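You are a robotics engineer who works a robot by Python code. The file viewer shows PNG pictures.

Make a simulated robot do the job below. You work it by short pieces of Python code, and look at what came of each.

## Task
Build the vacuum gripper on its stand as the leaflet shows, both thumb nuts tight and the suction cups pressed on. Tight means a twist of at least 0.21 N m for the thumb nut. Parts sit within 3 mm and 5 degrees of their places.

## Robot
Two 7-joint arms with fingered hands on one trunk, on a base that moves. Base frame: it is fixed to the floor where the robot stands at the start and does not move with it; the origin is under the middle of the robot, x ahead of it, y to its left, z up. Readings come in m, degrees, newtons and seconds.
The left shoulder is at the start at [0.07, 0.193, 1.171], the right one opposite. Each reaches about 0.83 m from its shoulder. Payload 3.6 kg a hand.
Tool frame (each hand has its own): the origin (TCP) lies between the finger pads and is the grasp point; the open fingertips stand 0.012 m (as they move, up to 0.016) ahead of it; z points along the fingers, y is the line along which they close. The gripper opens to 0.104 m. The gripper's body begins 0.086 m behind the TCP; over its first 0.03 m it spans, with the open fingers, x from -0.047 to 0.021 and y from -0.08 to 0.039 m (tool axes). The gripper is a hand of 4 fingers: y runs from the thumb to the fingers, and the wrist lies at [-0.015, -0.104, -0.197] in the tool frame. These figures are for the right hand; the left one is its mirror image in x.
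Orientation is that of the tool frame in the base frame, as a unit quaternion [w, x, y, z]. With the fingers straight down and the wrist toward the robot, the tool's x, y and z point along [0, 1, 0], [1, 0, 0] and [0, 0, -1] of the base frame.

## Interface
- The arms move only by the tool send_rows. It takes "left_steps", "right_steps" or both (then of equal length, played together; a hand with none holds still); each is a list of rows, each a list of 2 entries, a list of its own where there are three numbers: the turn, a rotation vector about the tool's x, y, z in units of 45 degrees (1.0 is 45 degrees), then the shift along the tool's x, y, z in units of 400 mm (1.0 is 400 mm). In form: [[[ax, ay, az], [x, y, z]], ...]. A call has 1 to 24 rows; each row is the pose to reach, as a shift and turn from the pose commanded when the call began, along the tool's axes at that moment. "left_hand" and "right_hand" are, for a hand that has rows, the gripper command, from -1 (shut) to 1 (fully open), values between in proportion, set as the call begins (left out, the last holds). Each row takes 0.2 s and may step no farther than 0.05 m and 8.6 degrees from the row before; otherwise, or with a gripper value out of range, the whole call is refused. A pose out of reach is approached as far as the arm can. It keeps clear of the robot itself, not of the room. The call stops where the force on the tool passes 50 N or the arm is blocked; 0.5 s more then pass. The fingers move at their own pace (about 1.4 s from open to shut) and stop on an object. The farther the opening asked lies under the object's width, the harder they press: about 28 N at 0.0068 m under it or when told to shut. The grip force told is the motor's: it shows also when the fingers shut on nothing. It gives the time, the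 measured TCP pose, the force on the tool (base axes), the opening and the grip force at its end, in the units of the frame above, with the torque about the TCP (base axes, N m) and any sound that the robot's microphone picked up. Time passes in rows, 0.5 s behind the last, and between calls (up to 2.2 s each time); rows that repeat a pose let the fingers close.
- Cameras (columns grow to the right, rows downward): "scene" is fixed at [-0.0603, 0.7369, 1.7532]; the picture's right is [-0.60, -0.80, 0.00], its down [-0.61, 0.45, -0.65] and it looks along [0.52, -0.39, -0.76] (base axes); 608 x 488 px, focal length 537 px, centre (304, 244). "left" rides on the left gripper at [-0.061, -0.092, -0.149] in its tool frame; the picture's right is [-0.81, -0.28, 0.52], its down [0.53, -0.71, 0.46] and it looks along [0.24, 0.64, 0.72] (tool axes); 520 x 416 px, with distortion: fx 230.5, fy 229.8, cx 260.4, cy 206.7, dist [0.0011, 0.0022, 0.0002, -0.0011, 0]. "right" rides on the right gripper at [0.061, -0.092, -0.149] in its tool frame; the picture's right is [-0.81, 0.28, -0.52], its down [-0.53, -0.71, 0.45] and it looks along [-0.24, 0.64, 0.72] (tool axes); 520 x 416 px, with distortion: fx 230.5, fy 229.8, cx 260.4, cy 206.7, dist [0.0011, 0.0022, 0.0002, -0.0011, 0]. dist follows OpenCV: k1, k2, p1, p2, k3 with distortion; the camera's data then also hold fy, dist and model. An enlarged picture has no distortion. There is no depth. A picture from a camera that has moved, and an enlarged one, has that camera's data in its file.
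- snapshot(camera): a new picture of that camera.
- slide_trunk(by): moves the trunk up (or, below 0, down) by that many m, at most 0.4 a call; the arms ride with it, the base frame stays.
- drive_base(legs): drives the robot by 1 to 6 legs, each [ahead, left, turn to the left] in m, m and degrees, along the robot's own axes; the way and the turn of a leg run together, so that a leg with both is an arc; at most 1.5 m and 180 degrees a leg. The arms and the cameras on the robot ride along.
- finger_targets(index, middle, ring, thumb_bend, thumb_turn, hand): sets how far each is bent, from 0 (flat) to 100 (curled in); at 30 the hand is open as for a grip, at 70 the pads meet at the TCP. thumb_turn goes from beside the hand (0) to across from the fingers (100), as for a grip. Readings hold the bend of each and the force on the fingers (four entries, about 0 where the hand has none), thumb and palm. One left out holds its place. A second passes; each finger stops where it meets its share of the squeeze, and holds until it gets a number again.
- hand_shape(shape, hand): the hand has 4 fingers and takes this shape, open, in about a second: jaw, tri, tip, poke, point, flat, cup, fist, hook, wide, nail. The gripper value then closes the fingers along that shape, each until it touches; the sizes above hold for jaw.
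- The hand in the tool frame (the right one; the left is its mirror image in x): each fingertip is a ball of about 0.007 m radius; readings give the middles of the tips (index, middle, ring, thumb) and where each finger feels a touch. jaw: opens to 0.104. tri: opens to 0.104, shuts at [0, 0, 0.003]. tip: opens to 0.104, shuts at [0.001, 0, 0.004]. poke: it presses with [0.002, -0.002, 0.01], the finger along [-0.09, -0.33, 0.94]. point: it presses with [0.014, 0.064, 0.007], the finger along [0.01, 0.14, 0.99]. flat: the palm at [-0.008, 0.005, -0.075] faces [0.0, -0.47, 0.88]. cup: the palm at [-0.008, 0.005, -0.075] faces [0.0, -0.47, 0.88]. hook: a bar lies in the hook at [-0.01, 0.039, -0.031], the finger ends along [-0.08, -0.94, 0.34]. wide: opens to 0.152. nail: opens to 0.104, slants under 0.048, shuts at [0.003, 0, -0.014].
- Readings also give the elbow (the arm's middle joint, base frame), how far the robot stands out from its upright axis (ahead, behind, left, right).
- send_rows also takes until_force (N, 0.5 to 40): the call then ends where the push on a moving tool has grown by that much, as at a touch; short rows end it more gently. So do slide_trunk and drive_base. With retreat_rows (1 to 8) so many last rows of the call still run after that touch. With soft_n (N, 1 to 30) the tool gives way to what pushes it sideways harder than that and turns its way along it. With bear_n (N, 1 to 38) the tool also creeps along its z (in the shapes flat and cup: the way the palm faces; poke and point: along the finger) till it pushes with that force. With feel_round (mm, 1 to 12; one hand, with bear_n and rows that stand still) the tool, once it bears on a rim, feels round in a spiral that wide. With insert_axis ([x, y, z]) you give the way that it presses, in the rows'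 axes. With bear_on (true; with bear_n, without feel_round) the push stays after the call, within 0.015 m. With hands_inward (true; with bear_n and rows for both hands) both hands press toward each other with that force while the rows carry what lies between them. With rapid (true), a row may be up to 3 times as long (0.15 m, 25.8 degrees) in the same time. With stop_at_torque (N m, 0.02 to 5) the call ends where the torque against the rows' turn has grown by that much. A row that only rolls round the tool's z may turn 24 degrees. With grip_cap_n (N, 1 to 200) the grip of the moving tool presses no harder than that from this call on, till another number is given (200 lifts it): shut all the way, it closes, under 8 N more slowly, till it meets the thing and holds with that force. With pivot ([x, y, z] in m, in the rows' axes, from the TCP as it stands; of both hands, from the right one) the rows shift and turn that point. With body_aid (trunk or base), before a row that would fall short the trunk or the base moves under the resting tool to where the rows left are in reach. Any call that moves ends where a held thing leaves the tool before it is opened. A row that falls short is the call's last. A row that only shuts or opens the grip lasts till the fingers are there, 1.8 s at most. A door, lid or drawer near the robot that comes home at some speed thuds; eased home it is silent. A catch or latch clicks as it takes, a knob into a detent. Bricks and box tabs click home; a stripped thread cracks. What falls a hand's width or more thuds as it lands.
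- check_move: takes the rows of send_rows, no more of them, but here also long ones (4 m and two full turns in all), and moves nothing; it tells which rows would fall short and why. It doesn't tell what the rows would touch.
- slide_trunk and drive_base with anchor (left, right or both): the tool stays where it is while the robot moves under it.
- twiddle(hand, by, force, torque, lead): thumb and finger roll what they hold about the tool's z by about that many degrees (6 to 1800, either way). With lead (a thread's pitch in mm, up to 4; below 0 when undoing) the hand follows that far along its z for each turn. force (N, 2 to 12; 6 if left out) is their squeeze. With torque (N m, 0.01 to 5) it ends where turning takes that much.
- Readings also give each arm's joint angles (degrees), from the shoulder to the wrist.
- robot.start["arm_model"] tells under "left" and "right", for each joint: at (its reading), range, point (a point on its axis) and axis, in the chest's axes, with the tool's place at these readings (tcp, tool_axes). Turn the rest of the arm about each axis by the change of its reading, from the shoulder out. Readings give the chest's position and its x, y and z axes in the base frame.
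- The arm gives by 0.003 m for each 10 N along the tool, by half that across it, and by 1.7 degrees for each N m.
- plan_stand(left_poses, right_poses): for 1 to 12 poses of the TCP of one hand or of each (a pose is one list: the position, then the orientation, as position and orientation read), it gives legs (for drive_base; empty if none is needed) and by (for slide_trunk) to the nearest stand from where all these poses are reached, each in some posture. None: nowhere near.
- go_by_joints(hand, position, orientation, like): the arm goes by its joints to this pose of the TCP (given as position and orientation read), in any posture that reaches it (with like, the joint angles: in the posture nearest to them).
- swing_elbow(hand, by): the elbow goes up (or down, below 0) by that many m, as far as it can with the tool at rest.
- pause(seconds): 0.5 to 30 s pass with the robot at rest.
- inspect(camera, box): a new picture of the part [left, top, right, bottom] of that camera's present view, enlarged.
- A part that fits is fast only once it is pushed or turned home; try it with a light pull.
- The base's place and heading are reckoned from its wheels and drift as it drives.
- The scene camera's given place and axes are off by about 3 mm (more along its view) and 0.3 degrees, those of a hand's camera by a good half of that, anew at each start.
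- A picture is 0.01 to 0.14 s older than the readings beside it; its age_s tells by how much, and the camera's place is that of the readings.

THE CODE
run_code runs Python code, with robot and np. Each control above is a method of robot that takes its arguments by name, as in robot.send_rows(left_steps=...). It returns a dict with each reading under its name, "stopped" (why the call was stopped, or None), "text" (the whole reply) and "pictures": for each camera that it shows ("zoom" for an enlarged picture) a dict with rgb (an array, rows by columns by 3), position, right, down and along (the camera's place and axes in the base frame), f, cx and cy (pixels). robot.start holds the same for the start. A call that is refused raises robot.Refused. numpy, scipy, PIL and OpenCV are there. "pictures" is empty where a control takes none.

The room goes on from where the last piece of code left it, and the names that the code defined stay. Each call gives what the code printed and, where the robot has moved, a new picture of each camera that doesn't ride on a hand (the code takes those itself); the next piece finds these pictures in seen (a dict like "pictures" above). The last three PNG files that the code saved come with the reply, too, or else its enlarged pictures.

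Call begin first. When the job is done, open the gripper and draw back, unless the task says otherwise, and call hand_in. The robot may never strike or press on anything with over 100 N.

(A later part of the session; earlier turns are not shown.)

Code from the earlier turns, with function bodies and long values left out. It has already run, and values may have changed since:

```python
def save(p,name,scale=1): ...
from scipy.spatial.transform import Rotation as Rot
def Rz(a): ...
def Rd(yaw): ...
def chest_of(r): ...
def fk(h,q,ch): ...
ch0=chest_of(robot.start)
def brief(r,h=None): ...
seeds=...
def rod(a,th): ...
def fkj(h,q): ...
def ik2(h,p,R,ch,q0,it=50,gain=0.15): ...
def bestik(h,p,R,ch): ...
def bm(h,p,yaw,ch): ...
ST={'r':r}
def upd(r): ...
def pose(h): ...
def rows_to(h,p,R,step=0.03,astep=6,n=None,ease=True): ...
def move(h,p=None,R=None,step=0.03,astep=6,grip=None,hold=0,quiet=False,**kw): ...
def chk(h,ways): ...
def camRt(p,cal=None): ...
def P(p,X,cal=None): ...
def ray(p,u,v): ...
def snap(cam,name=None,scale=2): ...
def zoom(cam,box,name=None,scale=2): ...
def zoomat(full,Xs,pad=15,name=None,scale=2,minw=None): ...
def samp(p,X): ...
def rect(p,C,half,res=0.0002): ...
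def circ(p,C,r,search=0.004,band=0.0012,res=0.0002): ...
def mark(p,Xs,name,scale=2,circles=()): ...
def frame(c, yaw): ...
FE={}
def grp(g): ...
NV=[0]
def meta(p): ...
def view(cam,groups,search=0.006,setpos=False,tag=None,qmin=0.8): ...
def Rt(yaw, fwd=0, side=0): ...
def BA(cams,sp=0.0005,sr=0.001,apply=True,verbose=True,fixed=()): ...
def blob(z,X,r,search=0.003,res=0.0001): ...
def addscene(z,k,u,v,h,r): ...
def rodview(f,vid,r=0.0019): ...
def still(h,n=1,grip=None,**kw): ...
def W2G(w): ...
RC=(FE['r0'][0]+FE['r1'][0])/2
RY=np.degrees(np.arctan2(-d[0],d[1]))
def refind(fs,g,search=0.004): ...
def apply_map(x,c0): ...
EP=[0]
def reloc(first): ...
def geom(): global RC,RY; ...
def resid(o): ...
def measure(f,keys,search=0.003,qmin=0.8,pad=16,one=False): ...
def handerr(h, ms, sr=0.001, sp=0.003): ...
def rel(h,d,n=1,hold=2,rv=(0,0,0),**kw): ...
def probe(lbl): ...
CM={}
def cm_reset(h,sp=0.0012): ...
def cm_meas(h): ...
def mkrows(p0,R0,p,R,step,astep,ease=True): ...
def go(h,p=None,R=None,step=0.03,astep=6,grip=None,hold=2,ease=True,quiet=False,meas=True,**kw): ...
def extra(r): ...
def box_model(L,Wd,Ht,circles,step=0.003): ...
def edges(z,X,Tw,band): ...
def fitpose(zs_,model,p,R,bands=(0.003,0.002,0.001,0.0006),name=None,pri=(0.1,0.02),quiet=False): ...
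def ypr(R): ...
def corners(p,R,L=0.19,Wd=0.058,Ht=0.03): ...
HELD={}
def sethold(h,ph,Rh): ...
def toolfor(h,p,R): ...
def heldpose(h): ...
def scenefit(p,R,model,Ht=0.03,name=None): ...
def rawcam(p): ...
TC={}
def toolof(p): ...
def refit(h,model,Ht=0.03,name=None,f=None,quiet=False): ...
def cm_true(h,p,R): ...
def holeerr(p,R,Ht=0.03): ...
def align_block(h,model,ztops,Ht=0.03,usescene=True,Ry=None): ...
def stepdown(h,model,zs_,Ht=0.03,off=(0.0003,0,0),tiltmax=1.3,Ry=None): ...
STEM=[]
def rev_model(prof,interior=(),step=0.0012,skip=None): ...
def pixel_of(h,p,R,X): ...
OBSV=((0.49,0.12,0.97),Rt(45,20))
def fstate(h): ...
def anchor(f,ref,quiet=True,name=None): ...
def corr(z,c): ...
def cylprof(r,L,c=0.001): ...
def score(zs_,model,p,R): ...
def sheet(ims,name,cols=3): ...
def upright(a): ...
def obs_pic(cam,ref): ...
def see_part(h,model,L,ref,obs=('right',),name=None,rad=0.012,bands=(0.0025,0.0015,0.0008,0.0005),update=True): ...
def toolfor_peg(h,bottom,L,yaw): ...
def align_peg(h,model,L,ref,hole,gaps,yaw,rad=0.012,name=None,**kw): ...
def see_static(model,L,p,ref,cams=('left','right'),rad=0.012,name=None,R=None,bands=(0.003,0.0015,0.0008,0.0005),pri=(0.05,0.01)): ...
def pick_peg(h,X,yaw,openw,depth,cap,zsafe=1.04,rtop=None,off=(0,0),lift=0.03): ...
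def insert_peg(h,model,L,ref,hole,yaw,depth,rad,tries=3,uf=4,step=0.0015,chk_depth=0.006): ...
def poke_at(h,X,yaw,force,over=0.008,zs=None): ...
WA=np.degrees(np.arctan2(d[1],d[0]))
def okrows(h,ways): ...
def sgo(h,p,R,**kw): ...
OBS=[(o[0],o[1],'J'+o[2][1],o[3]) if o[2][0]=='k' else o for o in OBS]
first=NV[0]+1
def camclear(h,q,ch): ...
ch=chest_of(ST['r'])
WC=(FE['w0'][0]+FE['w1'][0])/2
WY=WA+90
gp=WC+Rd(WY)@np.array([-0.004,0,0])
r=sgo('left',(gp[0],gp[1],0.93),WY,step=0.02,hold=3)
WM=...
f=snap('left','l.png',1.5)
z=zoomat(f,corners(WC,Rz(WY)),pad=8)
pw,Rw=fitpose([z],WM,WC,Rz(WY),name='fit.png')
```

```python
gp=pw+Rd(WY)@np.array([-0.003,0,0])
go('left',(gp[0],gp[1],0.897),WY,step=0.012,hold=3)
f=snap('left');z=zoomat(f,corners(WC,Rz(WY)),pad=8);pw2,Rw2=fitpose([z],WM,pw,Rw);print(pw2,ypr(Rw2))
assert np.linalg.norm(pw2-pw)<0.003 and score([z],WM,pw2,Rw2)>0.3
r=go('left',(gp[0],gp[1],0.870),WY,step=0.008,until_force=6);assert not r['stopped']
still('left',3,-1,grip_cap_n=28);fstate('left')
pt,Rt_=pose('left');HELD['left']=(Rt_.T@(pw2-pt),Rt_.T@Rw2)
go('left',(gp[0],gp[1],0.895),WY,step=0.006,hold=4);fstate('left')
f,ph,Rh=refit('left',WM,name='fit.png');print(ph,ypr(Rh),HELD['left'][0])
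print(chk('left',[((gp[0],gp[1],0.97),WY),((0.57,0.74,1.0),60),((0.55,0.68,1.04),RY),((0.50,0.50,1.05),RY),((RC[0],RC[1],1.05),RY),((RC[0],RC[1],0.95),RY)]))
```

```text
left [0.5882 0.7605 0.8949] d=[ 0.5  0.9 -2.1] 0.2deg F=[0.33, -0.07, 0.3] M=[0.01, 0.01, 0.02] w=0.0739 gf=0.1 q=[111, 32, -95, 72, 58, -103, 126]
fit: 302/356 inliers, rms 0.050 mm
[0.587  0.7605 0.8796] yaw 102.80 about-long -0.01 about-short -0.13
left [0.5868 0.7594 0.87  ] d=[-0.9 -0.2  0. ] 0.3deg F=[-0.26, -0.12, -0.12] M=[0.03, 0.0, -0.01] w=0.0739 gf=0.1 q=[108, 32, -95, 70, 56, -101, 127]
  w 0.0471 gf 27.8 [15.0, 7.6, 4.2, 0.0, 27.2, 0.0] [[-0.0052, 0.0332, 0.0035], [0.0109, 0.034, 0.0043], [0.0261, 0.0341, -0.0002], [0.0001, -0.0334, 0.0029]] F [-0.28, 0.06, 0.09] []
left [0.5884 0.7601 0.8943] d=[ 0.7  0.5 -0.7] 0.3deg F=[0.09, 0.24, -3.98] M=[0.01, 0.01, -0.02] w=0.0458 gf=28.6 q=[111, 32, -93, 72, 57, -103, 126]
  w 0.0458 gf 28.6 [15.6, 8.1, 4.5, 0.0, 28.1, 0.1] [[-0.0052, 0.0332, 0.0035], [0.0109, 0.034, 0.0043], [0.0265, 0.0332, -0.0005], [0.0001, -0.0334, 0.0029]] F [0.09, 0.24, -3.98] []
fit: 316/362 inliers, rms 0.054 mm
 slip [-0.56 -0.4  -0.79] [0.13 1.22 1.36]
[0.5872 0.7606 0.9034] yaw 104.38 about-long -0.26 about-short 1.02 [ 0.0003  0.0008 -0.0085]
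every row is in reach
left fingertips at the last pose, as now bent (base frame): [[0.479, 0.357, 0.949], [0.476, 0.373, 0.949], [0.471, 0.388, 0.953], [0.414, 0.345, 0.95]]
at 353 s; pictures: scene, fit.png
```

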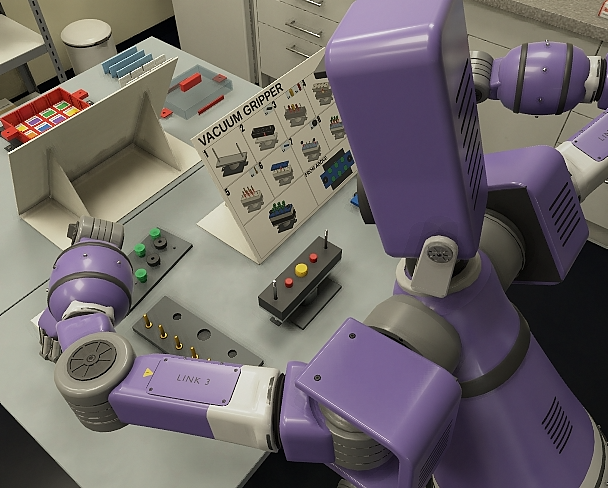

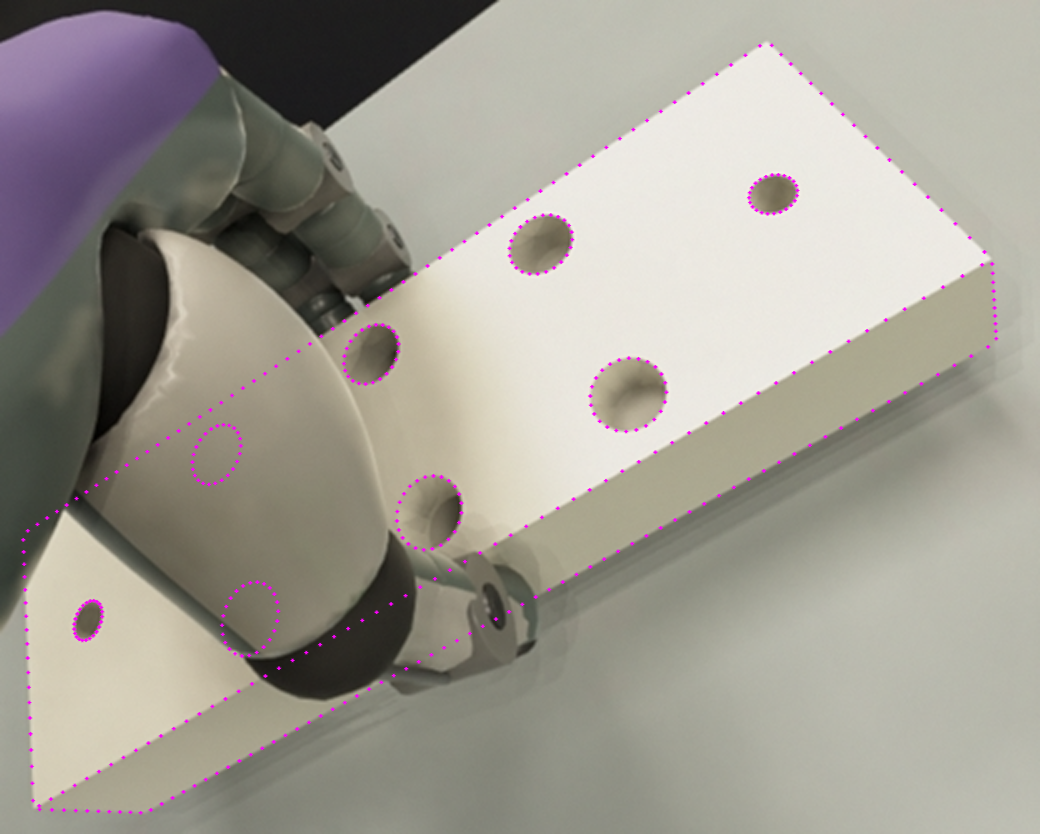

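```python
go('left',(gp[0],gp[1],0.97),WY,step=0.02)
go('left',(0.57,0.74,0.99),60,step=0.02,astep=5)
go('left',(0.54,0.66,0.99),RY,step=0.02,astep=5);fstate('left')
r=upd(robot.slide_trunk(by=0.12));brief(r);print(r['chest position'],extra(r));cm_reset('left');cm_reset('right')
print(chk('right',[((0.50,0.10,1.05),Rt(30,15)),OBSV]).split('\n')[0])
print(chk('left',[((0.50,0.50,1.07),RY),((RC[0],RC[1],1.06),RY),((RC[0],RC[1],0.95),RY)]).split('\n')[0])
```

```text
left [0.5872 0.7599 0.97  ] d=[-0.5  0.3  0. ] 0.3deg F=[-0.07, -0.11, -4.03] M=[-0.04, -0.03, -0.01] w=0.0458 gf=27.9 q=[121, 34, -96, 74, 64, -108, 124]
left [0.5716 0.7408 0.9909] d=[1.6 0.8 0.9] 0.1deg F=[0.23, -0.44, -3.84] M=[0.0, 0.01, 0.0] w=0.046 gf=28.1 q=[125, 49, -97, 101, 57, -91, 96]
left [0.5407 0.6587 0.991 ] d=[ 0.7 -1.3  1. ] 0.3deg F=[0.0, -0.16, -4.2] M=[0.02, -0.01, 0.0] w=0.0451 gf=27.9 q=[125, 59, -95, 118, 60, -70, 65]
  w 0.0451 gf 27.9 [15.3, 7.5, 4.7, 0.0, 27.5, 0.1] [[-0.0069, 0.0329, 0.0038], [0.0099, 0.0338, 0.0042], [0.0281, 0.034, -0.0004], [0.0015, -0.0332, 0.0027]] F [0.0, -0.16, -4.2] []
t=362.2 stopped=None
 left: p=[0.5407, 0.661, 1.107] yaw=14.7 tilt=0.2 F=[-0.3, 0.8, -4.3] M=[-0.01, -0.04, 0.01] w=0.0453 gf=27.9 q=[78.7, 49.3, -61.6, 104.9, 51.7, -80.7, 49.2]
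 right: p=[0.5413, 0.0624, 1.179] yaw=15.3 tilt=9.7 F=[0.0, 0.8, -0.9] M=[0.01, 0.0, -0.01] w=0.0787 gf=0.1 q=[48.9, 111.5, -39.3, 129.3, -103.1, 40.4, -141.4]
[0.0742, 0.3308, 1.3069] []
every row is in reach
every row is in reach
at 362 s; pictures: scene
```

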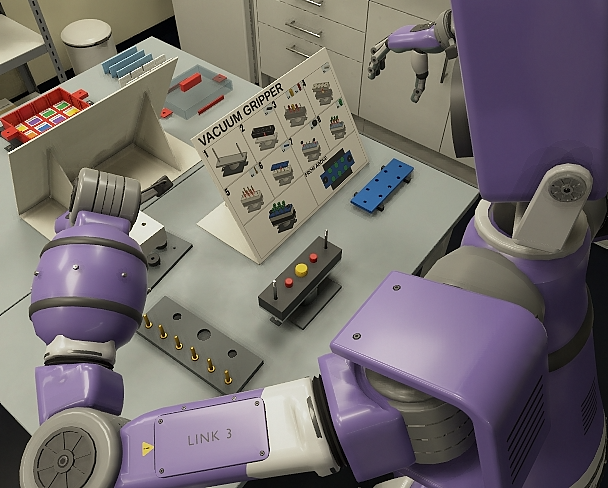

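```python
OBSV=((0.49,0.11,1.01),Rt(48,22))
for X in (RC-[0,0,0.05],FE['r0'][0],FE['r1'][0],FE['r1'][0]+[0,0,0.06],RC-[0,0,0.08]): print(pixel_of('right',*OBSV,X)[0],end=' ')
sgo('right',(0.50,0.08,1.08),Rt(30,15));sgo('right',*OBSV,hold=3)
PK=FE['J2'][0].copy();d=FE['J3'][0]-FE['J1'][0];RK=Rz(np.degrees(np.arctan2(-d[0],d[1])))
KM2=box_model(0.19,0.058,0.03,[(0,-0.078,0.00387),(0,0.078,0.00387)])
def rods_in(f,c=None):
    out=[]
    for k in('r0','r1'):
        z=zoomat(f,[FE[k][0]]);z=corr(z,c) if c else z;v=blob(z,FE[k][0],0.0019);out.append(v and (((v['C']-FE[k][0])[:2]*1000).round(2).tolist(),round(v['q'])))
    return out
fs=snap('scene');z=zoomat(fs,corners(PK,RK),pad=4);p1,R1=fitpose([z],KM2,PK,RK,pri=(0.003,0.0007));print((p1-PK)*1000,ypr(R1),ypr(RK),rods_in(fs))
REFK=(KM2,PK,RK,0.03)
print('scene anchored',rods_in(fs,anchor(fs,REFK)))
fo=snap('right','r.png',1.5);print('right anchored',rods_in(fo,anchor(fo,REFK,quiet=False)))
```

```text
[107. 139.] [152. 146.] [90. 70.] [104.  22.] [100. 157.] right [0.5005 0.0802 1.0792] d=[ 0.5  0.2 -0.8] 0.3deg F=[-0.57, -0.24, -0.68] M=[-0.01, 0.0, 0.01] w=0.0787 gf=0.1 q=[55, 112, -70, 134, -132, 14, -136]
right [0.4899 0.1083 1.0119] d=[-0.1 -1.7  1.9] 0.1deg F=[0.1, 0.19, -0.23] M=[-0.02, -0.02, 0.02] w=0.0787 gf=0.1 q=[49, 102, -79, 123, -143, -8, -145]
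fit: 305/322 inliers, rms 0.035 mm
[ 1.0178 -0.8089 -1.7303] yaw 14.94 about-long 0.10 about-short -0.18 yaw 14.99 about-long 0.00 about-short 0.00 [([0.1, -0.1], 80), ([0.0, 0.0], 129)]
scene anchored [([0.1, -0.3], 80), ([0.1, -0.2], 129)]
fit: 302/319 inliers, rms 0.046 mm
 anchor right [-2.4 -0.7  0.8] [ 0.03  0.11 -0.03]
right anchored [([0.4, 0.3], 49), ([-0.2, -4.1], 51)]
at 365 s; pictures: scene, r.png
```

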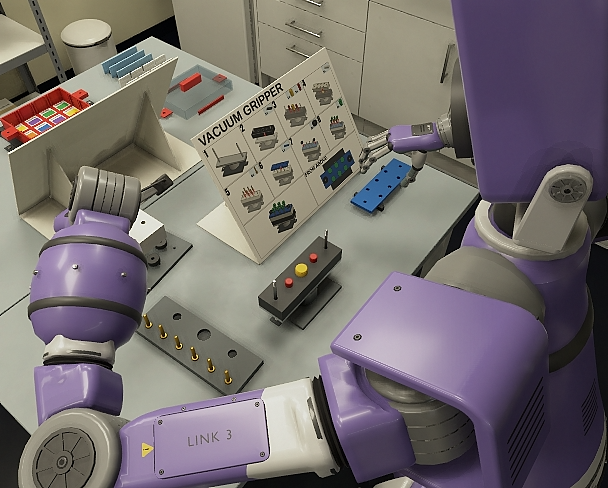

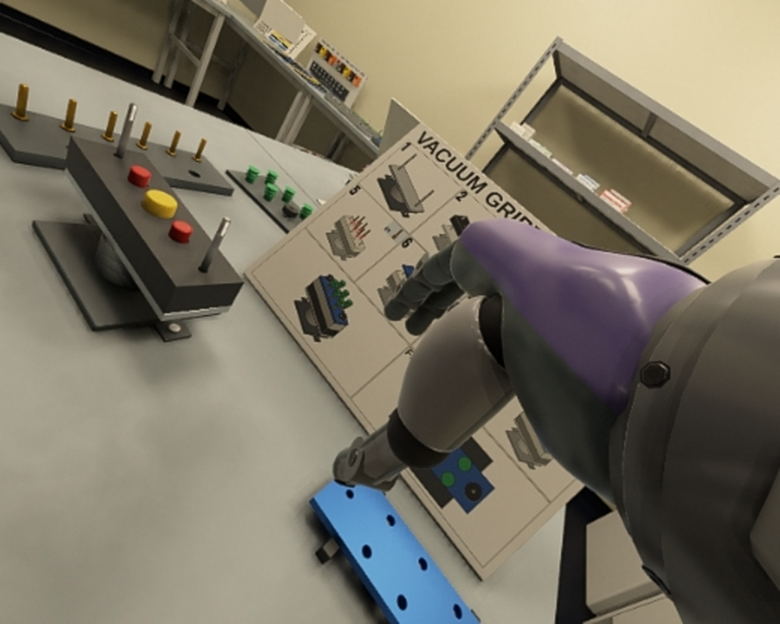

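```python
def see_block(h,model,ref,obs,Ht=0.03,name=None,anchor_own=True,verbose=False):
    f=snap(h);pt0,Rt0=toolof(f);o,Ro=HELD[h];p,R=pt0+Rt0@o,Rt0@Ro
    z=zoomat(f,corners(p,R,Ht=Ht),pad=8);p1,R1=fitpose([z],model,p,R,quiet=True)
    slip=np.degrees(Rot.from_matrix(R1@R.T).as_rotvec());HELD[h]=(Rt0.T@(p1-pt0),Rt0.T@R1)
    Z=[];est=[]
    if anchor_own:
        c=anchor(f,ref);Z.append(corr(z,c));p1,R1=c[0]@p1+c[1],c[0]@R1;est.append(p1)
    for cam in obs:
        fo=snap(cam);zo=corr(zoomat(fo,corners(p1,R1,Ht=Ht),pad=5),anchor(fo,ref));Z.append(zo)
        est.append(fitpose([zo],model,p1,R1,quiet=True,pri=(0.003,0.002),bands=(0.0025,0.0012,0.0006))[0])
    p2,R2=fitpose(Z,model,p1,R1,quiet=True,name=name,pri=(0.002,0.002),bands=(0.002,0.001,0.0006))
    print('   slip',slip.round(1),'per-camera',[((e-p2)*1000).round(1).tolist() for e in est],[round(float(score([z_],model,p2,R2)),2) for z_ in Z])
    return p2,R2
def align_block2(h,model,ref,obs,ztops,Ht=0.03,name=None,**kw):
    for zt in ztops:
        go(h,*toolfor(h,(RC[0],RC[1],zt),Rz(RY)),step=0.012,meas=False,quiet=True,hold=3)
        p,R=see_block(h,model,ref,obs,Ht,name=name,**kw);cm_true(h,*toolfor(h,p,R));print('  holes vs rods',holeerr(p,R,Ht),ypr(R))
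    return p,R
refit('left',WM)
go('left',*toolfor('left',(0.47,0.55,1.08),Rz(RY)),step=0.02)
go('left',*toolfor('left',(RC[0],RC[1],1.06),Rz(RY)),step=0.02)
p,R=align_block2('left',WM,REFK,['right'],[1.03,1.018,1.021,1.016],name='fit.png')
```

```text
fit: 277/366 inliers, rms 0.067 mm
 slip [ 0.02 -0.47 -0.18] [-0.08 -0.17 -0.38]
left [0.4694 0.5497 1.0754] d=[ 0.1 -0.2  3.7] 0.3deg F=[-0.23, -0.02, -4.13] M=[-0.02, 0.03, 0.01] w=0.0453 gf=28.1 q=[72, 44, -65, 126, 42, -92, 69]
left [0.4428 0.3537 1.0511] d=[-1.5 -0.1 -0.6] 0.3deg F=[-0.76, -0.11, -3.94] M=[0.01, -0.02, 0.03] w=0.0453 gf=28.2 q=[80, 11, -84, 120, 37, -106, 97]
   slip [ 0.3  0.2 -0.5] per-camera [[-0.1, 0.1, 0.2], [-0.2, -0.8, 0.2]] [0.38, 0.5]
  holes vs rods [[-2.3, -1.2, 21.7], [-0.7, -0.6, 22.4]] yaw 14.16 about-long 0.34 about-short 0.24
   slip [0.1 0.  0.2] per-camera [[-0.0, -0.0, 0.0], [2.2, 7.5, -1.7]] [0.42, 0.04]
  holes vs rods [[-3.7, -1.8, 12.0], [-3.6, -1.6, 10.9]] yaw 14.77 about-long -2.02 about-short -0.44
   slip [-0.   0.1  0. ] per-camera [[-0.2, 0.1, 0.2], [-0.1, -0.6, 0.2]] [0.39, 0.57]
  holes vs rods [[0.3, -0.8, 10.6], [-0.1, -0.7, 11.8]] yaw 14.92 about-long 0.37 about-short 0.40
   slip [ 0.1 -0.   0. ] per-camera [[-0.1, 0.0, 0.1], [-0.1, -0.5, 0.2]] [0.41, 0.55]
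  holes vs rods [[0.9, -0.8, 6.1], [0.5, -0.7, 7.3]] yaw 14.94 about-long 0.40 about-short 0.40
at 375 s; pictures: scene, fit.png
```

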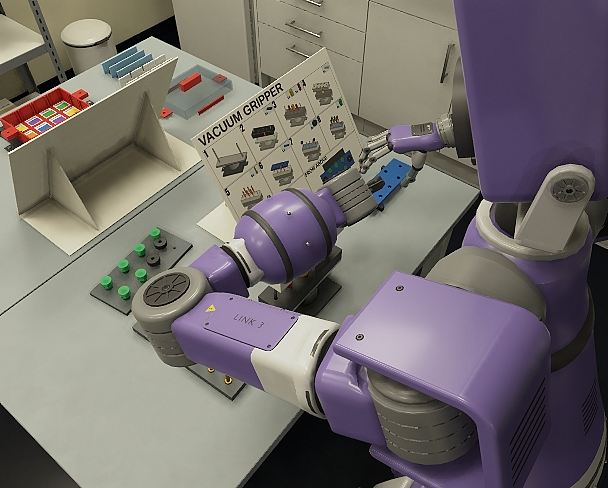

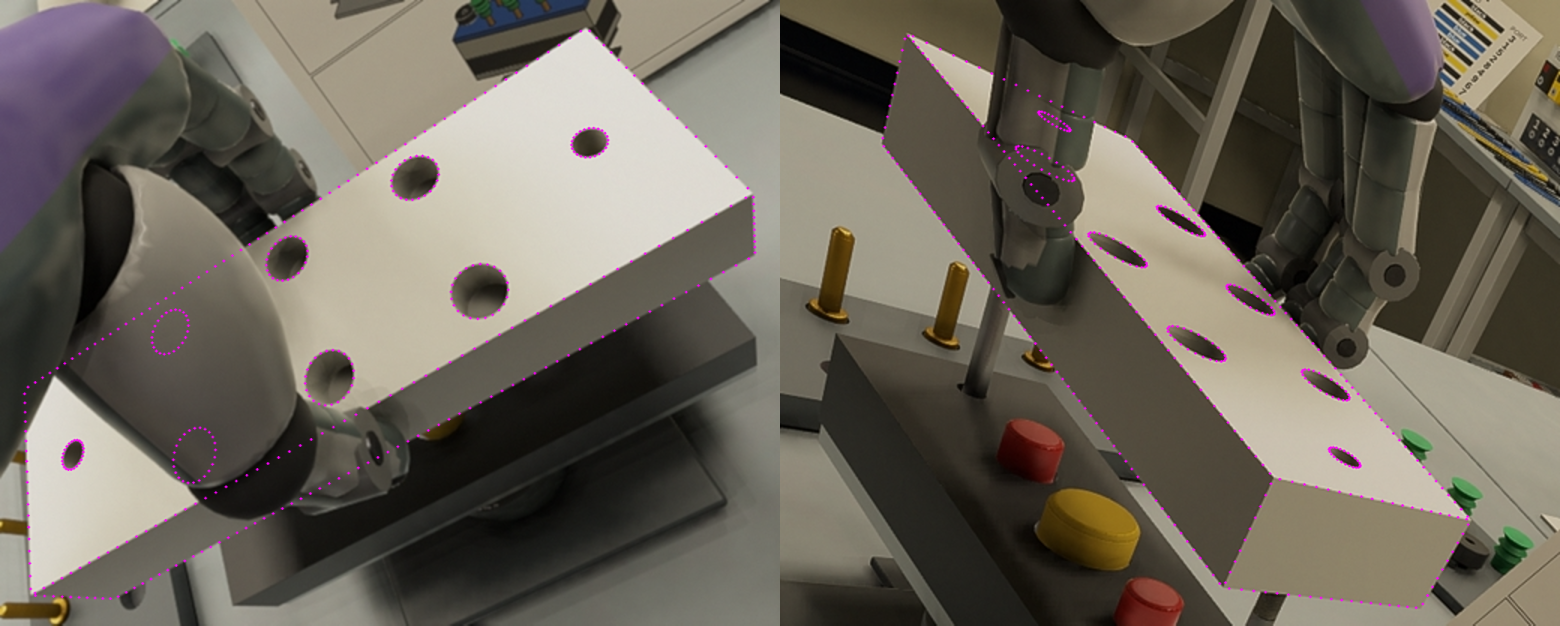

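```python
def see_block(h,model,ref,obs,Ht=0.03,name=None,anchor_own=True):
    f=snap(h);pt0,Rt0=toolof(f);o,Ro=HELD[h];p,R=pt0+Rt0@o,Rt0@Ro
    z=zoomat(f,corners(p,R,Ht=Ht),pad=8);p1,R1=fitpose([z],model,p,R,quiet=True)
    slip=np.degrees(Rot.from_matrix(R1@R.T).as_rotvec());HELD[h]=(Rt0.T@(p1-pt0),Rt0.T@R1)
    Z=[]
    for cam in obs:
        fo=snap(cam);Z.append(corr(zoomat(fo,corners(p1,R1,Ht=Ht),pad=5),anchor(fo,ref)))
    p2,R2=fitpose(Z,model,p1,R1,quiet=True,pri=(0.003,0.003),bands=(0.004,0.0025,0.0012,0.0006));po=p2
    used=False
    if anchor_own:
        c=anchor(f,ref);pa=c[0]@p1+c[1]
        if np.linalg.norm(pa-p2)<0.0015:
            Z.append(corr(z,c));used=True
    p2,R2=fitpose(Z,model,p2,R2,quiet=True,name=name,pri=(0.002,0.002),bands=(0.0015,0.001,0.0006))
    sc=[round(float(score([z_],model,p2,R2)),2) for z_ in Z]
    print('   slip',slip.round(1),'own' if used else 'obs only',((po-p2)*1000).round(1),'reading',((p1-p2)*1000).round(1),sc)
    return p2,R2
CM['left']['vp']=0.0008**2;CM['left']['vr']=0.3**2
p,R=align_block2('left',WM,REFK,['right'],[1.019,1.015,1.018,1.014],name='fit.png')
def stepdown2(h,model,ref,obs,zs_,Ht=0.03,tiltmax=1.3,off=(0,0,0),uf=4,name=None,**kw):
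    for zt in zs_:
        r=go(h,*toolfor(h,np.array([RC[0],RC[1],zt])+off,Rz(RY)),step=0.0015,ease=False,meas=False,hold=3,quiet=True,until_force=uf)
        p,R=see_block(h,model,ref,obs,Ht,name=name,**kw);print('  ',zt,holeerr(p,R,Ht),ypr(R),r.get(h+'_mean force',r[h+'_contact_force']),r[h+'_torque'])
        if r['stopped'] or abs(np.degrees(np.arcsin(R[2,1])))>tiltmax: return False
    return True
print(stepdown2('left',WM,REFK,['right'],[1.010,1.007,1.004,1.000],name='fit.png'))
```

```text
slip [-0. -0. -0.] own [-0.  -0.5  0.2] reading [ 1.9  0.6 -1.1] [0.53, 0.36]
  holes vs rods [[1.2, -0.7, 8.6], [0.8, -0.6, 9.8]] yaw 14.93 about-long 0.36 about-short 0.41
   slip [0. 0. 0.] own [-0.1 -0.7  0.2] reading [-0.1  0.5  0.1] [0.52, 0.34]
  holes vs rods [[0.8, -0.2, 4.7], [0.3, -0.1, 4.9]] yaw 14.95 about-long 0.09 about-short 0.04
   slip [ 0. -0.  0.] own [-0.1 -0.6  0.2] reading [-0.3 -0.3 -1.1] [0.56, 0.39]
  holes vs rods [[1.0, -0.2, 7.5], [0.5, -0.1, 7.7]] yaw 14.94 about-long 0.08 about-short 0.05
   slip [0. 0. 0.] own [-0.1 -0.7  0.2] reading [ 0.3  0.4 -0.9] [0.54, 0.32]
  holes vs rods [[-1.1, -0.3, 4.1], [-0.8, 0.0, 3.8]] yaw 14.68 about-long -0.10 about-short -0.14
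   slip [-0.  0.  0.] obs only [ 0.  0. -0.] reading [ 1.5  0.2 -1.4] [0.59]
   1.01 [[-0.8, -1.4, 0.4], [-0.3, -1.1, -0.1]] yaw 14.58 about-long -0.03 about-short -0.21 [-0.09, -0.23, -4.16] [0.0, 0.02, 0.01]
   slip [-0.  0. -0.] own [-0.1 -0.5  0.2] reading [-0.8  0.6 -0.9] [0.54, 0.38]
   1.007 [[-0.3, -0.9, -2.9], [0.1, -0.6, -3.2]] yaw 14.65 about-long 0.00 about-short -0.14 [-0.18, 0.27, -4.24] [0.02, -0.03, 0.0]
   slip [-0.  0.  0.] own [-0.1 -0.8  0.3] reading [0.1 1.1 0.2] [0.5, 0.34]
   1.004 [[-0.5, -0.1, -6.5], [-0.3, 0.2, -6.7]] yaw 14.70 about-long -0.03 about-short -0.11 [-0.09, -0.11, -3.98] [0.02, -0.03, -0.04]
   slip [-0.  0. -0.] own [-0.1 -0.8  0.3] reading [-0.5  1.3 -2.7] [0.51, 0.34]
   1.0 [[0.0, -0.1, -10.4], [0.2, 0.2, -10.5]] yaw 14.71 about-long -0.03 about-short -0.09 [-0.09, -0.09, -3.94] [0.02, -0.01, 0.0]
True
at 384 s; pictures: scene, fit.png
```

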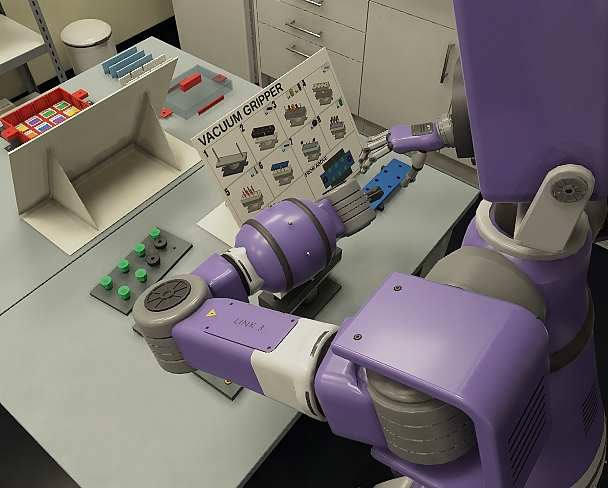

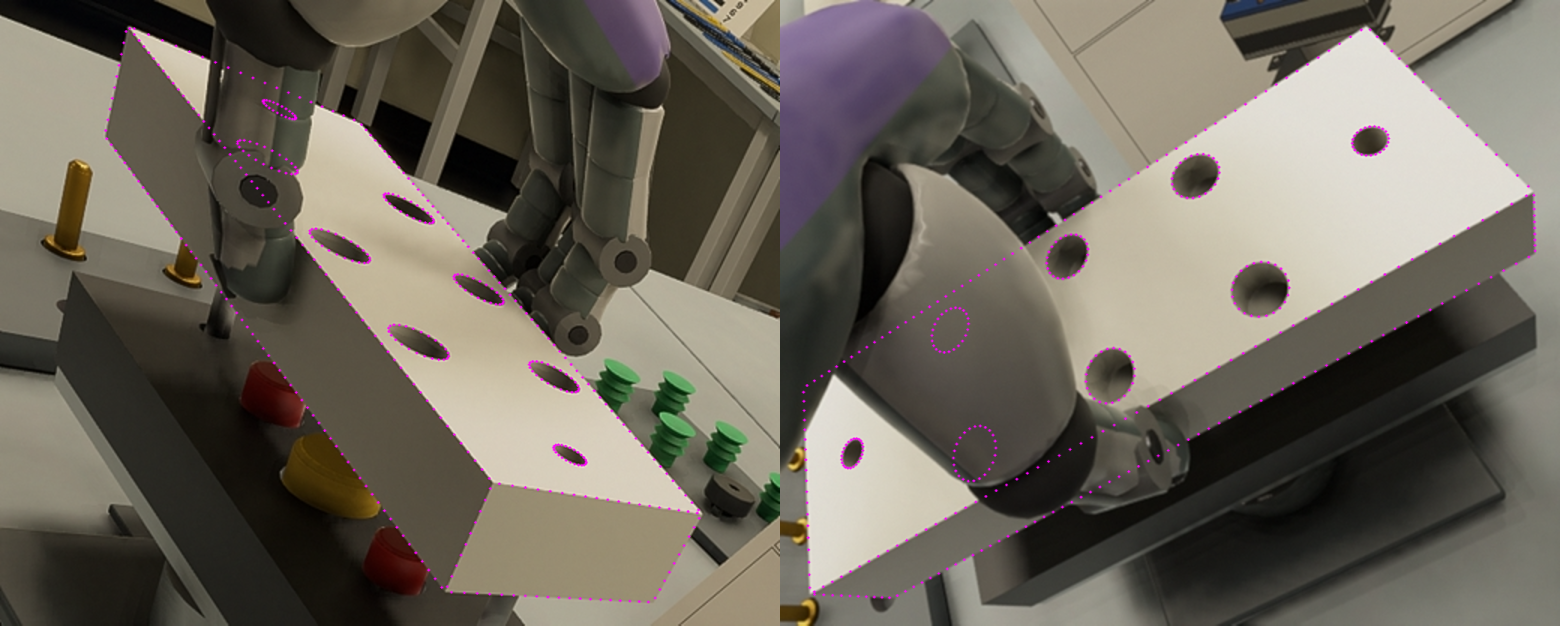

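```python
ok=stepdown2('left',WM,REFK,['right'],[0.9975,0.9955,0.9935,0.9915,0.989,0.984,0.977,0.972,0.969,0.966,0.962],name='fit.png',anchor_own=False,off=(0,0.0003,0));print(ok)
```

```text
slip [0. 0. 0.] obs only [ 0.  0. -0.] reading [ 0.7  2.8 -0.9] [0.61]
   0.9975 [[-0.8, -0.3, -11.8], [-0.2, 0.0, -12.3]] yaw 14.57 about-long 0.05 about-short -0.22 [-0.25, -0.07, -4.0] [0.02, -0.04, 0.0]
   slip [0.2 0.2 0.7] obs only [-0.  0. -0.] reading [-0.1  1.1 -2.5] [0.59]
   0.9955 [[0.7, -1.0, -14.8], [-0.5, -1.1, -14.6]] yaw 15.22 about-long 0.17 about-short 0.01 [-0.39, 0.07, -4.22] [0.0, 0.01, -0.06]
   slip [0.4 0.2 0.7] obs only [ 0.  0. -0.] reading [ 0.4  1.5 -1.8] [0.6]
   0.9935 [[0.4, -0.4, -16.1], [-1.0, -0.5, -15.8]] yaw 15.32 about-long 0.01 about-short 0.05 [0.19, -0.11, -3.97] [-0.02, -0.02, -0.03]
   slip [ 0.2 -0.  -0.8] obs only [ 0.  0. -0.] reading [ 0.6  1.9 -0.7] [0.6]
   0.9915 [[-1.2, -0.5, -18.3], [0.7, 0.2, -17.7]] yaw 14.06 about-long 0.00 about-short 0.20 [-0.32, 0.13, -3.79] [0.01, 0.02, 0.01]
   slip [ 0.  0. -0.] obs only [-0. -0.  0.] reading [ 1.3  1.4 -0.8] [0.61]
   0.989 [[-0.8, -0.5, -20.3], [-0.0, -0.1, -21.7]] yaw 14.48 about-long 0.06 about-short -0.53 [0.17, 0.02, -3.76] [0.02, 0.0, -0.01]
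   slip [ 0.4  0.4 -0.6] obs only [-0.  0. -0.] reading [-0.7  0.3 -1.2] [0.63]
   0.984 [[-1.2, -0.4, -26.2], [0.7, 0.3, -26.3]] yaw 14.05 about-long 0.33 about-short -0.07 [-0.29, -0.05, -4.15] [0.0, 0.04, 0.11]
   slip [-1.1 -0.2 -0.3] obs only [ 0.  0. -0.] reading [ 0.6  1.5 -0.9] [0.63]
   0.977 [[-0.7, -1.5, -31.5], [0.8, -1.0, -35.0]] yaw 14.18 about-long 0.14 about-short -1.31 [-0.16, -0.12, -3.73] [-0.01, -0.03, 0.0]
False
at 394 s; pictures: scene, fit.png
```

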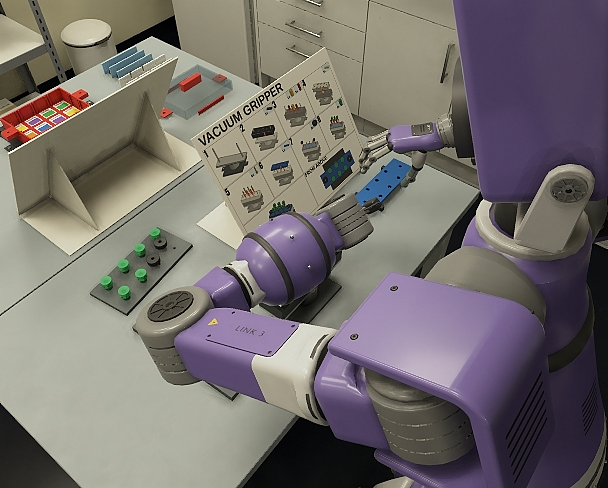

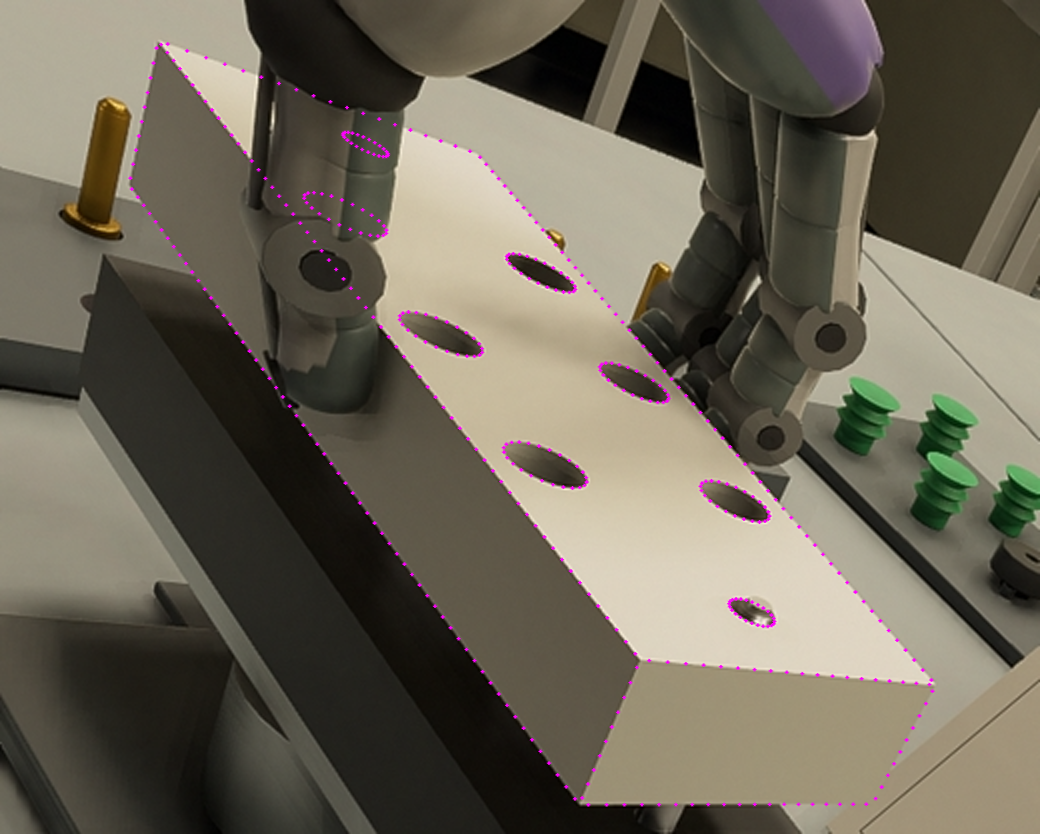

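```python
ok=stepdown2('left',WM,REFK,['right'],[0.974,0.971,0.968,0.965,0.961],name='fit.png',anchor_own=False,off=(0,0.0007,0),tiltmax=1.8);print(ok)
if ok:
    r=go('left',*toolfor('left',(RC[0],RC[1]+0.0007,0.953),Rz(RY)),step=0.001,ease=False,until_force=4,meas=False)
    p,R=see_block('left',WM,REFK,['right'],anchor_own=False,name='fit.png');print(p,holeerr(p,R),ypr(R))
```

```text
slip [-0.  0.  0.] obs only [-0. -0.  0.] reading [ 0.9  0.3 -2.2] [0.6]
   0.974 [[0.0, -1.1, -34.9], [0.2, -0.8, -36.2]] yaw 14.70 about-long -0.07 about-short -0.49 [-0.43, -0.05, -4.23] [-0.01, 0.03, -0.05]
   slip [-0.  -0.   0.6] obs only [-0. -0.  0.] reading [-0.   0.9 -0.9] [0.58]
   0.971 [[0.6, -1.3, -37.6], [-0.6, -1.4, -39.1]] yaw 15.23 about-long 0.01 about-short -0.58 [-0.75, -0.12, -4.36] [-0.01, 0.0, -0.04]
   slip [-0.3 -0.1  0.1] obs only [-0.  -0.1  0. ] reading [ 0.7  2.2 -1.2] [0.63]
   0.968 [[0.3, -0.7, -40.2], [0.6, -0.4, -42.5]] yaw 14.66 about-long -0.02 about-short -0.88 [-0.58, -0.2, -4.03] [-0.03, 0.03, -0.04]
   slip [ 0.3 -0.1  0.5] obs only [-0. -0.  0.] reading [ 1.   1.4 -1.7] [0.6]
   0.965 [[0.5, -0.7, -45.6], [-0.7, -0.8, -44.8]] yaw 15.23 about-long -0.35 about-short 0.28 [-0.29, -0.05, -4.03] [0.05, 0.01, -0.01]
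   slip [0.6 0.  0.1] obs only [-0. -0.  0.] reading [ 0.1  1.5 -0.9] [0.61]
   0.961 [[-1.3, -0.7, -49.5], [-1.2, -0.5, -48.2]] yaw 14.72 about-long 0.16 about-short 0.42 [0.28, 0.13, -4.29] [-0.02, 0.03, 0.02]
True
left [0.4454 0.3557 0.9504] d=[1.1 1.4 5.1] 0.3deg F=[-0.6, -0.3, 0.0] M=[0.01, -0.09, 0.04] w=0.0408 gf=27.9 q=[74, 14, -98, 114, 25, -93, 101] STOP: stopped in row 6 (left hand): the force on the tool changed by as much as was asked; the commanded pose now lies on the row's line, as far along as the tool got
   slip [-0.2  0.3 -0.2] obs only [ 0. -0.  0.] reading [0.4 0.9 0.6] [0.62]
[0.4453 0.3549 0.9576] [[0.3, 0.8, -52.4], [0.9, 1.2, -52.7]] yaw 14.54 about-long -0.67 about-short -0.13
at 402 s; pictures: scene, fit.png
```

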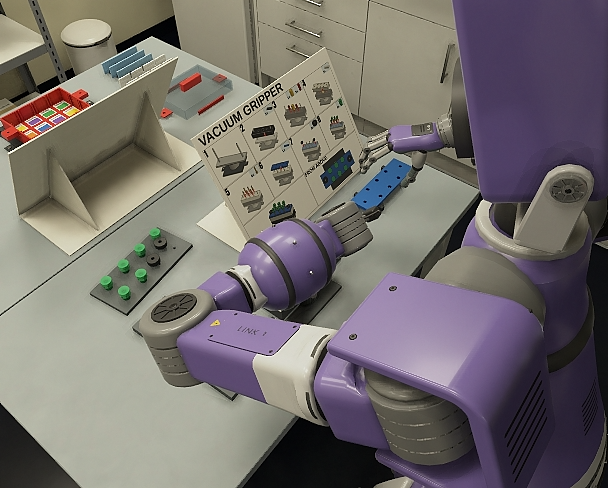

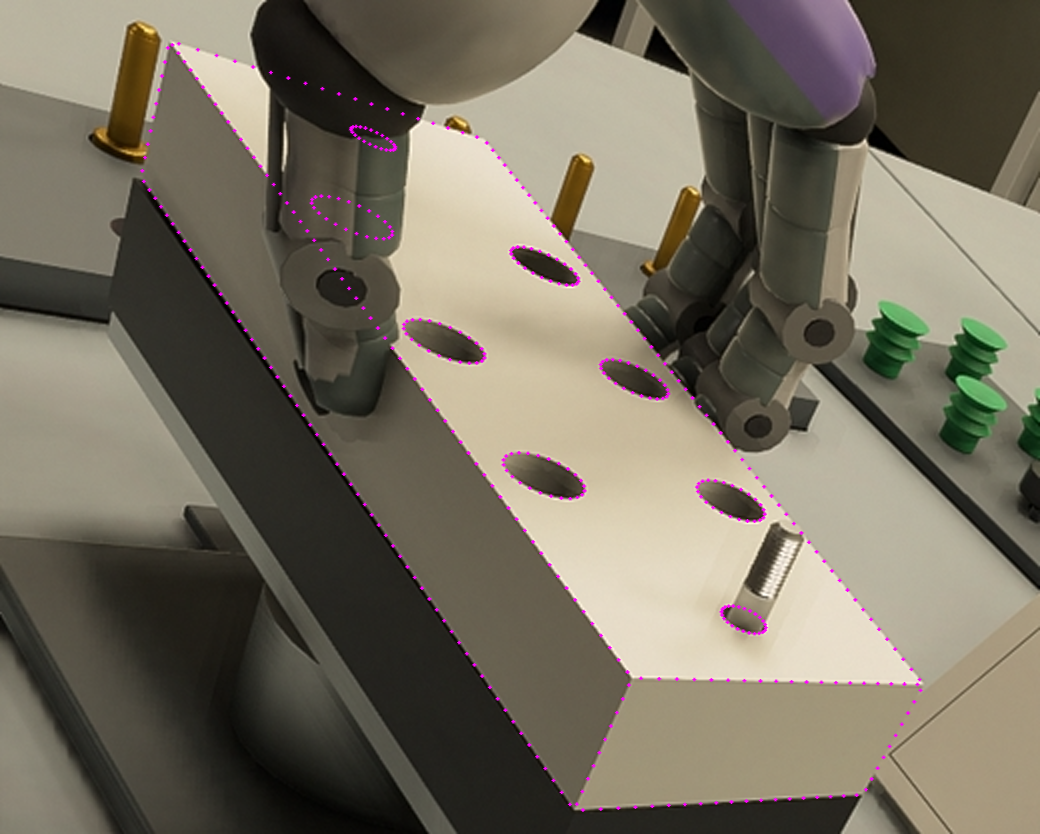

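```python
still('left',3,W2G(0.078));fstate('left')
c=CM['left']['p'];go('left',(c[0],c[1],1.05),None,step=0.02)
go('left',(0.46,0.47,1.05),-10,hold=3)
def static_block(model,p,R,cams,Ht=0.03,ref=None,name=None):
    Z=[]
    for cam in cams:
        f=snap(cam);z=zoomat(f,corners(p,R,Ht=Ht),pad=5);Z.append(corr(z,anchor(f,ref)) if ref else z)
        p1,R1=fitpose(Z[-1:],model,p,R,quiet=True,pri=(0.005,0.002));print('  ',cam,p1,ypr(R1),rods_in(f),round(score(Z[-1:],model,p1,R1),2))
    return fitpose(Z,model,p,R,pri=(0.005,0.002),name=name)
pw,Rw=static_block(WM,p,Rz(14.7),['left','right'],name='fit.png');print(pw,ypr(Rw),holeerr(pw,Rw))
```

```text
w 0.0794 gf 0.0 [0.0, 0.0, 0.0, 0.1, 0.0, 0.1] [[-0.0062, 0.0458, 0.0044], [0.0106, 0.0456, 0.0045], [0.0272, 0.0459, -0.0001], [0.0004, -0.0473, 0.0037]] F [0.3, 0.15, 0.56] []
left [0.4462 0.3565 1.0504] d=[0.8 0.8 0.4] 0.3deg F=[0.05, 0.22, 0.11] M=[-0.02, -0.02, -0.04] w=0.0794 gf=0.0 q=[82, 13, -87, 121, 37, -102, 98]
left [0.4612 0.4697 1.0493] d=[ 1.2 -0.3 -0.7] 0.3deg F=[0.08, -0.06, 0.16] M=[0.0, 0.02, 0.04] w=0.0794 gf=0.0 q=[86, 41, -87, 126, 45, -73, 64]
   left [0.4458 0.3544 0.9581] yaw 14.70 about-long 0.04 about-short 0.10 [([0.4, -0.2], 79), ([0.2, -0.4], 56)] 0.51
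   right [0.4474 0.3546 0.9582] yaw 14.54 about-long -0.10 about-short -0.18 [([-4.1, -3.0], 63), ([-2.5, -2.0], 21)] 0.69
fit: 418/876 inliers, rms 0.073 mm
[0.4458 0.3544 0.9584] yaw 14.71 about-long 0.11 about-short 0.10 [[0.6, 0.4, -51.9], [0.8, 0.7, -51.6]]
at 408 s; pictures: scene, fit.png
```

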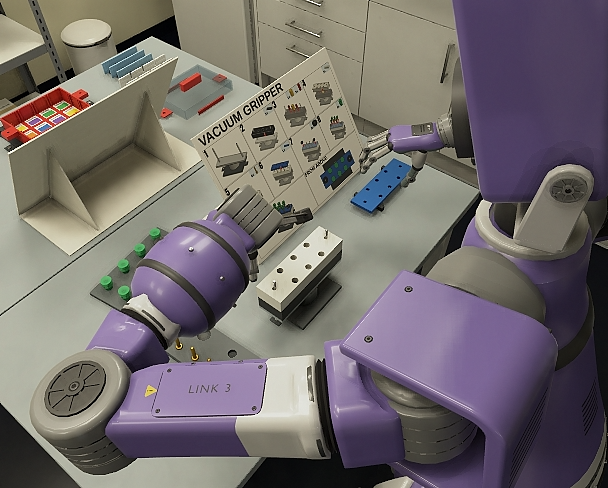

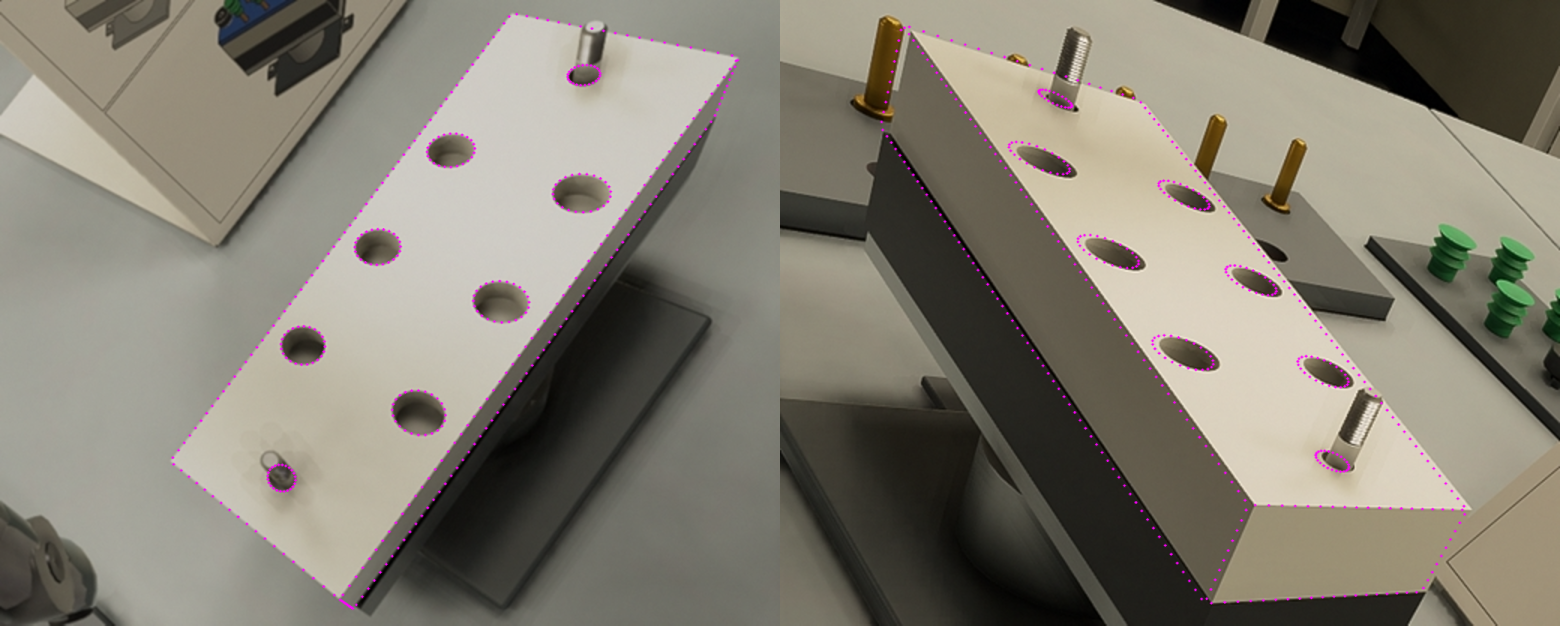

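```python
PW=np.array([RC[0]+0.0005,RC[1]+0.0008,0.958]);RW=Rz(14.7);REFW=(WM,PW,RW,0.03)
HOLES={(a,b):PW+RW@np.array([b*0.018,a*0.04,0]) for a in(-1,0,1) for b in(-1,1)}
STEMS=[np.array([s[0]-0.0023,s[1]-0.0009,0.9008]) for s in STEM];STEMS[0][:2]=[0.5592-0.0023,0.6376-0.0009]
def stemprof(rs=0.003,rh=0.006,Ls=0.035,L=0.045,c=0.0008): return [(0,rs-0.0011),(-0.0012,rs),(-Ls,rs),(-Ls-0.00001,rh-c),(-Ls-c,rh),(-L+c,rh),(-L,rh-c)]
SM0=rev_model(stemprof(),skip=lambda Pt:Pt[:,2]<-0.0365)
upd(robot.hand_shape(shape='tip',hand='left'))
X=STEMS[2]
sgo('left',(X[0],X[1],1.04),-15,grip=W2G(0.022));sgo('left',(X[0],X[1],X[2]+0.03),-15,hold=3);fstate('left')
def locate(h,X,model,L,rad,name=None,bands=(0.003,0.0015,0.0008,0.0005)):
    f=snap(h);z=zoomat(f,[X,X-[0,0,L]],pad=22)
    p,R=fitpose([z],model,X,np.eye(3),bands=bands,pri=(1e-5,np.array([0.005,0.005,1e-6])),quiet=True,name=name)
    return p,score([z],model,p,R),f
p,sc,f=locate('left',X,SM0,0.036,0.006,name='fit.png');print((p-X)*1000,sc)
```

```text
left [0.4786 0.6119 1.04  ] d=[-1.  -0.5  0. ] 0.4deg F=[-0.08, -0.06, -0.14] M=[0.01, 0.0, -0.01] w=0.0206 gf=0.0 q=[86, 60, -86, 115, 62, -52, 32]
left [0.4799 0.6118 0.9303] d=[ 0.3 -0.6 -0.5] 0.3deg F=[0.4, 0.15, -0.05] M=[0.01, 0.03, -0.04] w=0.0216 gf=0.0 q=[74, 56, -91, 106, 48, -40, 35]
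  w 0.0216 gf 0.0 [0.0, 0.1, 0.0, 0.0, 0.0, 0.0] [[-0.0001, 0.0175, 0.0036], [0.0091, -0.0037, -0.0468], [0.0248, -0.0069, -0.057], [0.0001, -0.019, 0.0029]] F [0.4, 0.15, -0.05] []
[ 1.5211 -0.657   0.    ] 0.43912434215227486
at 413 s; pictures: scene, fit.png
```

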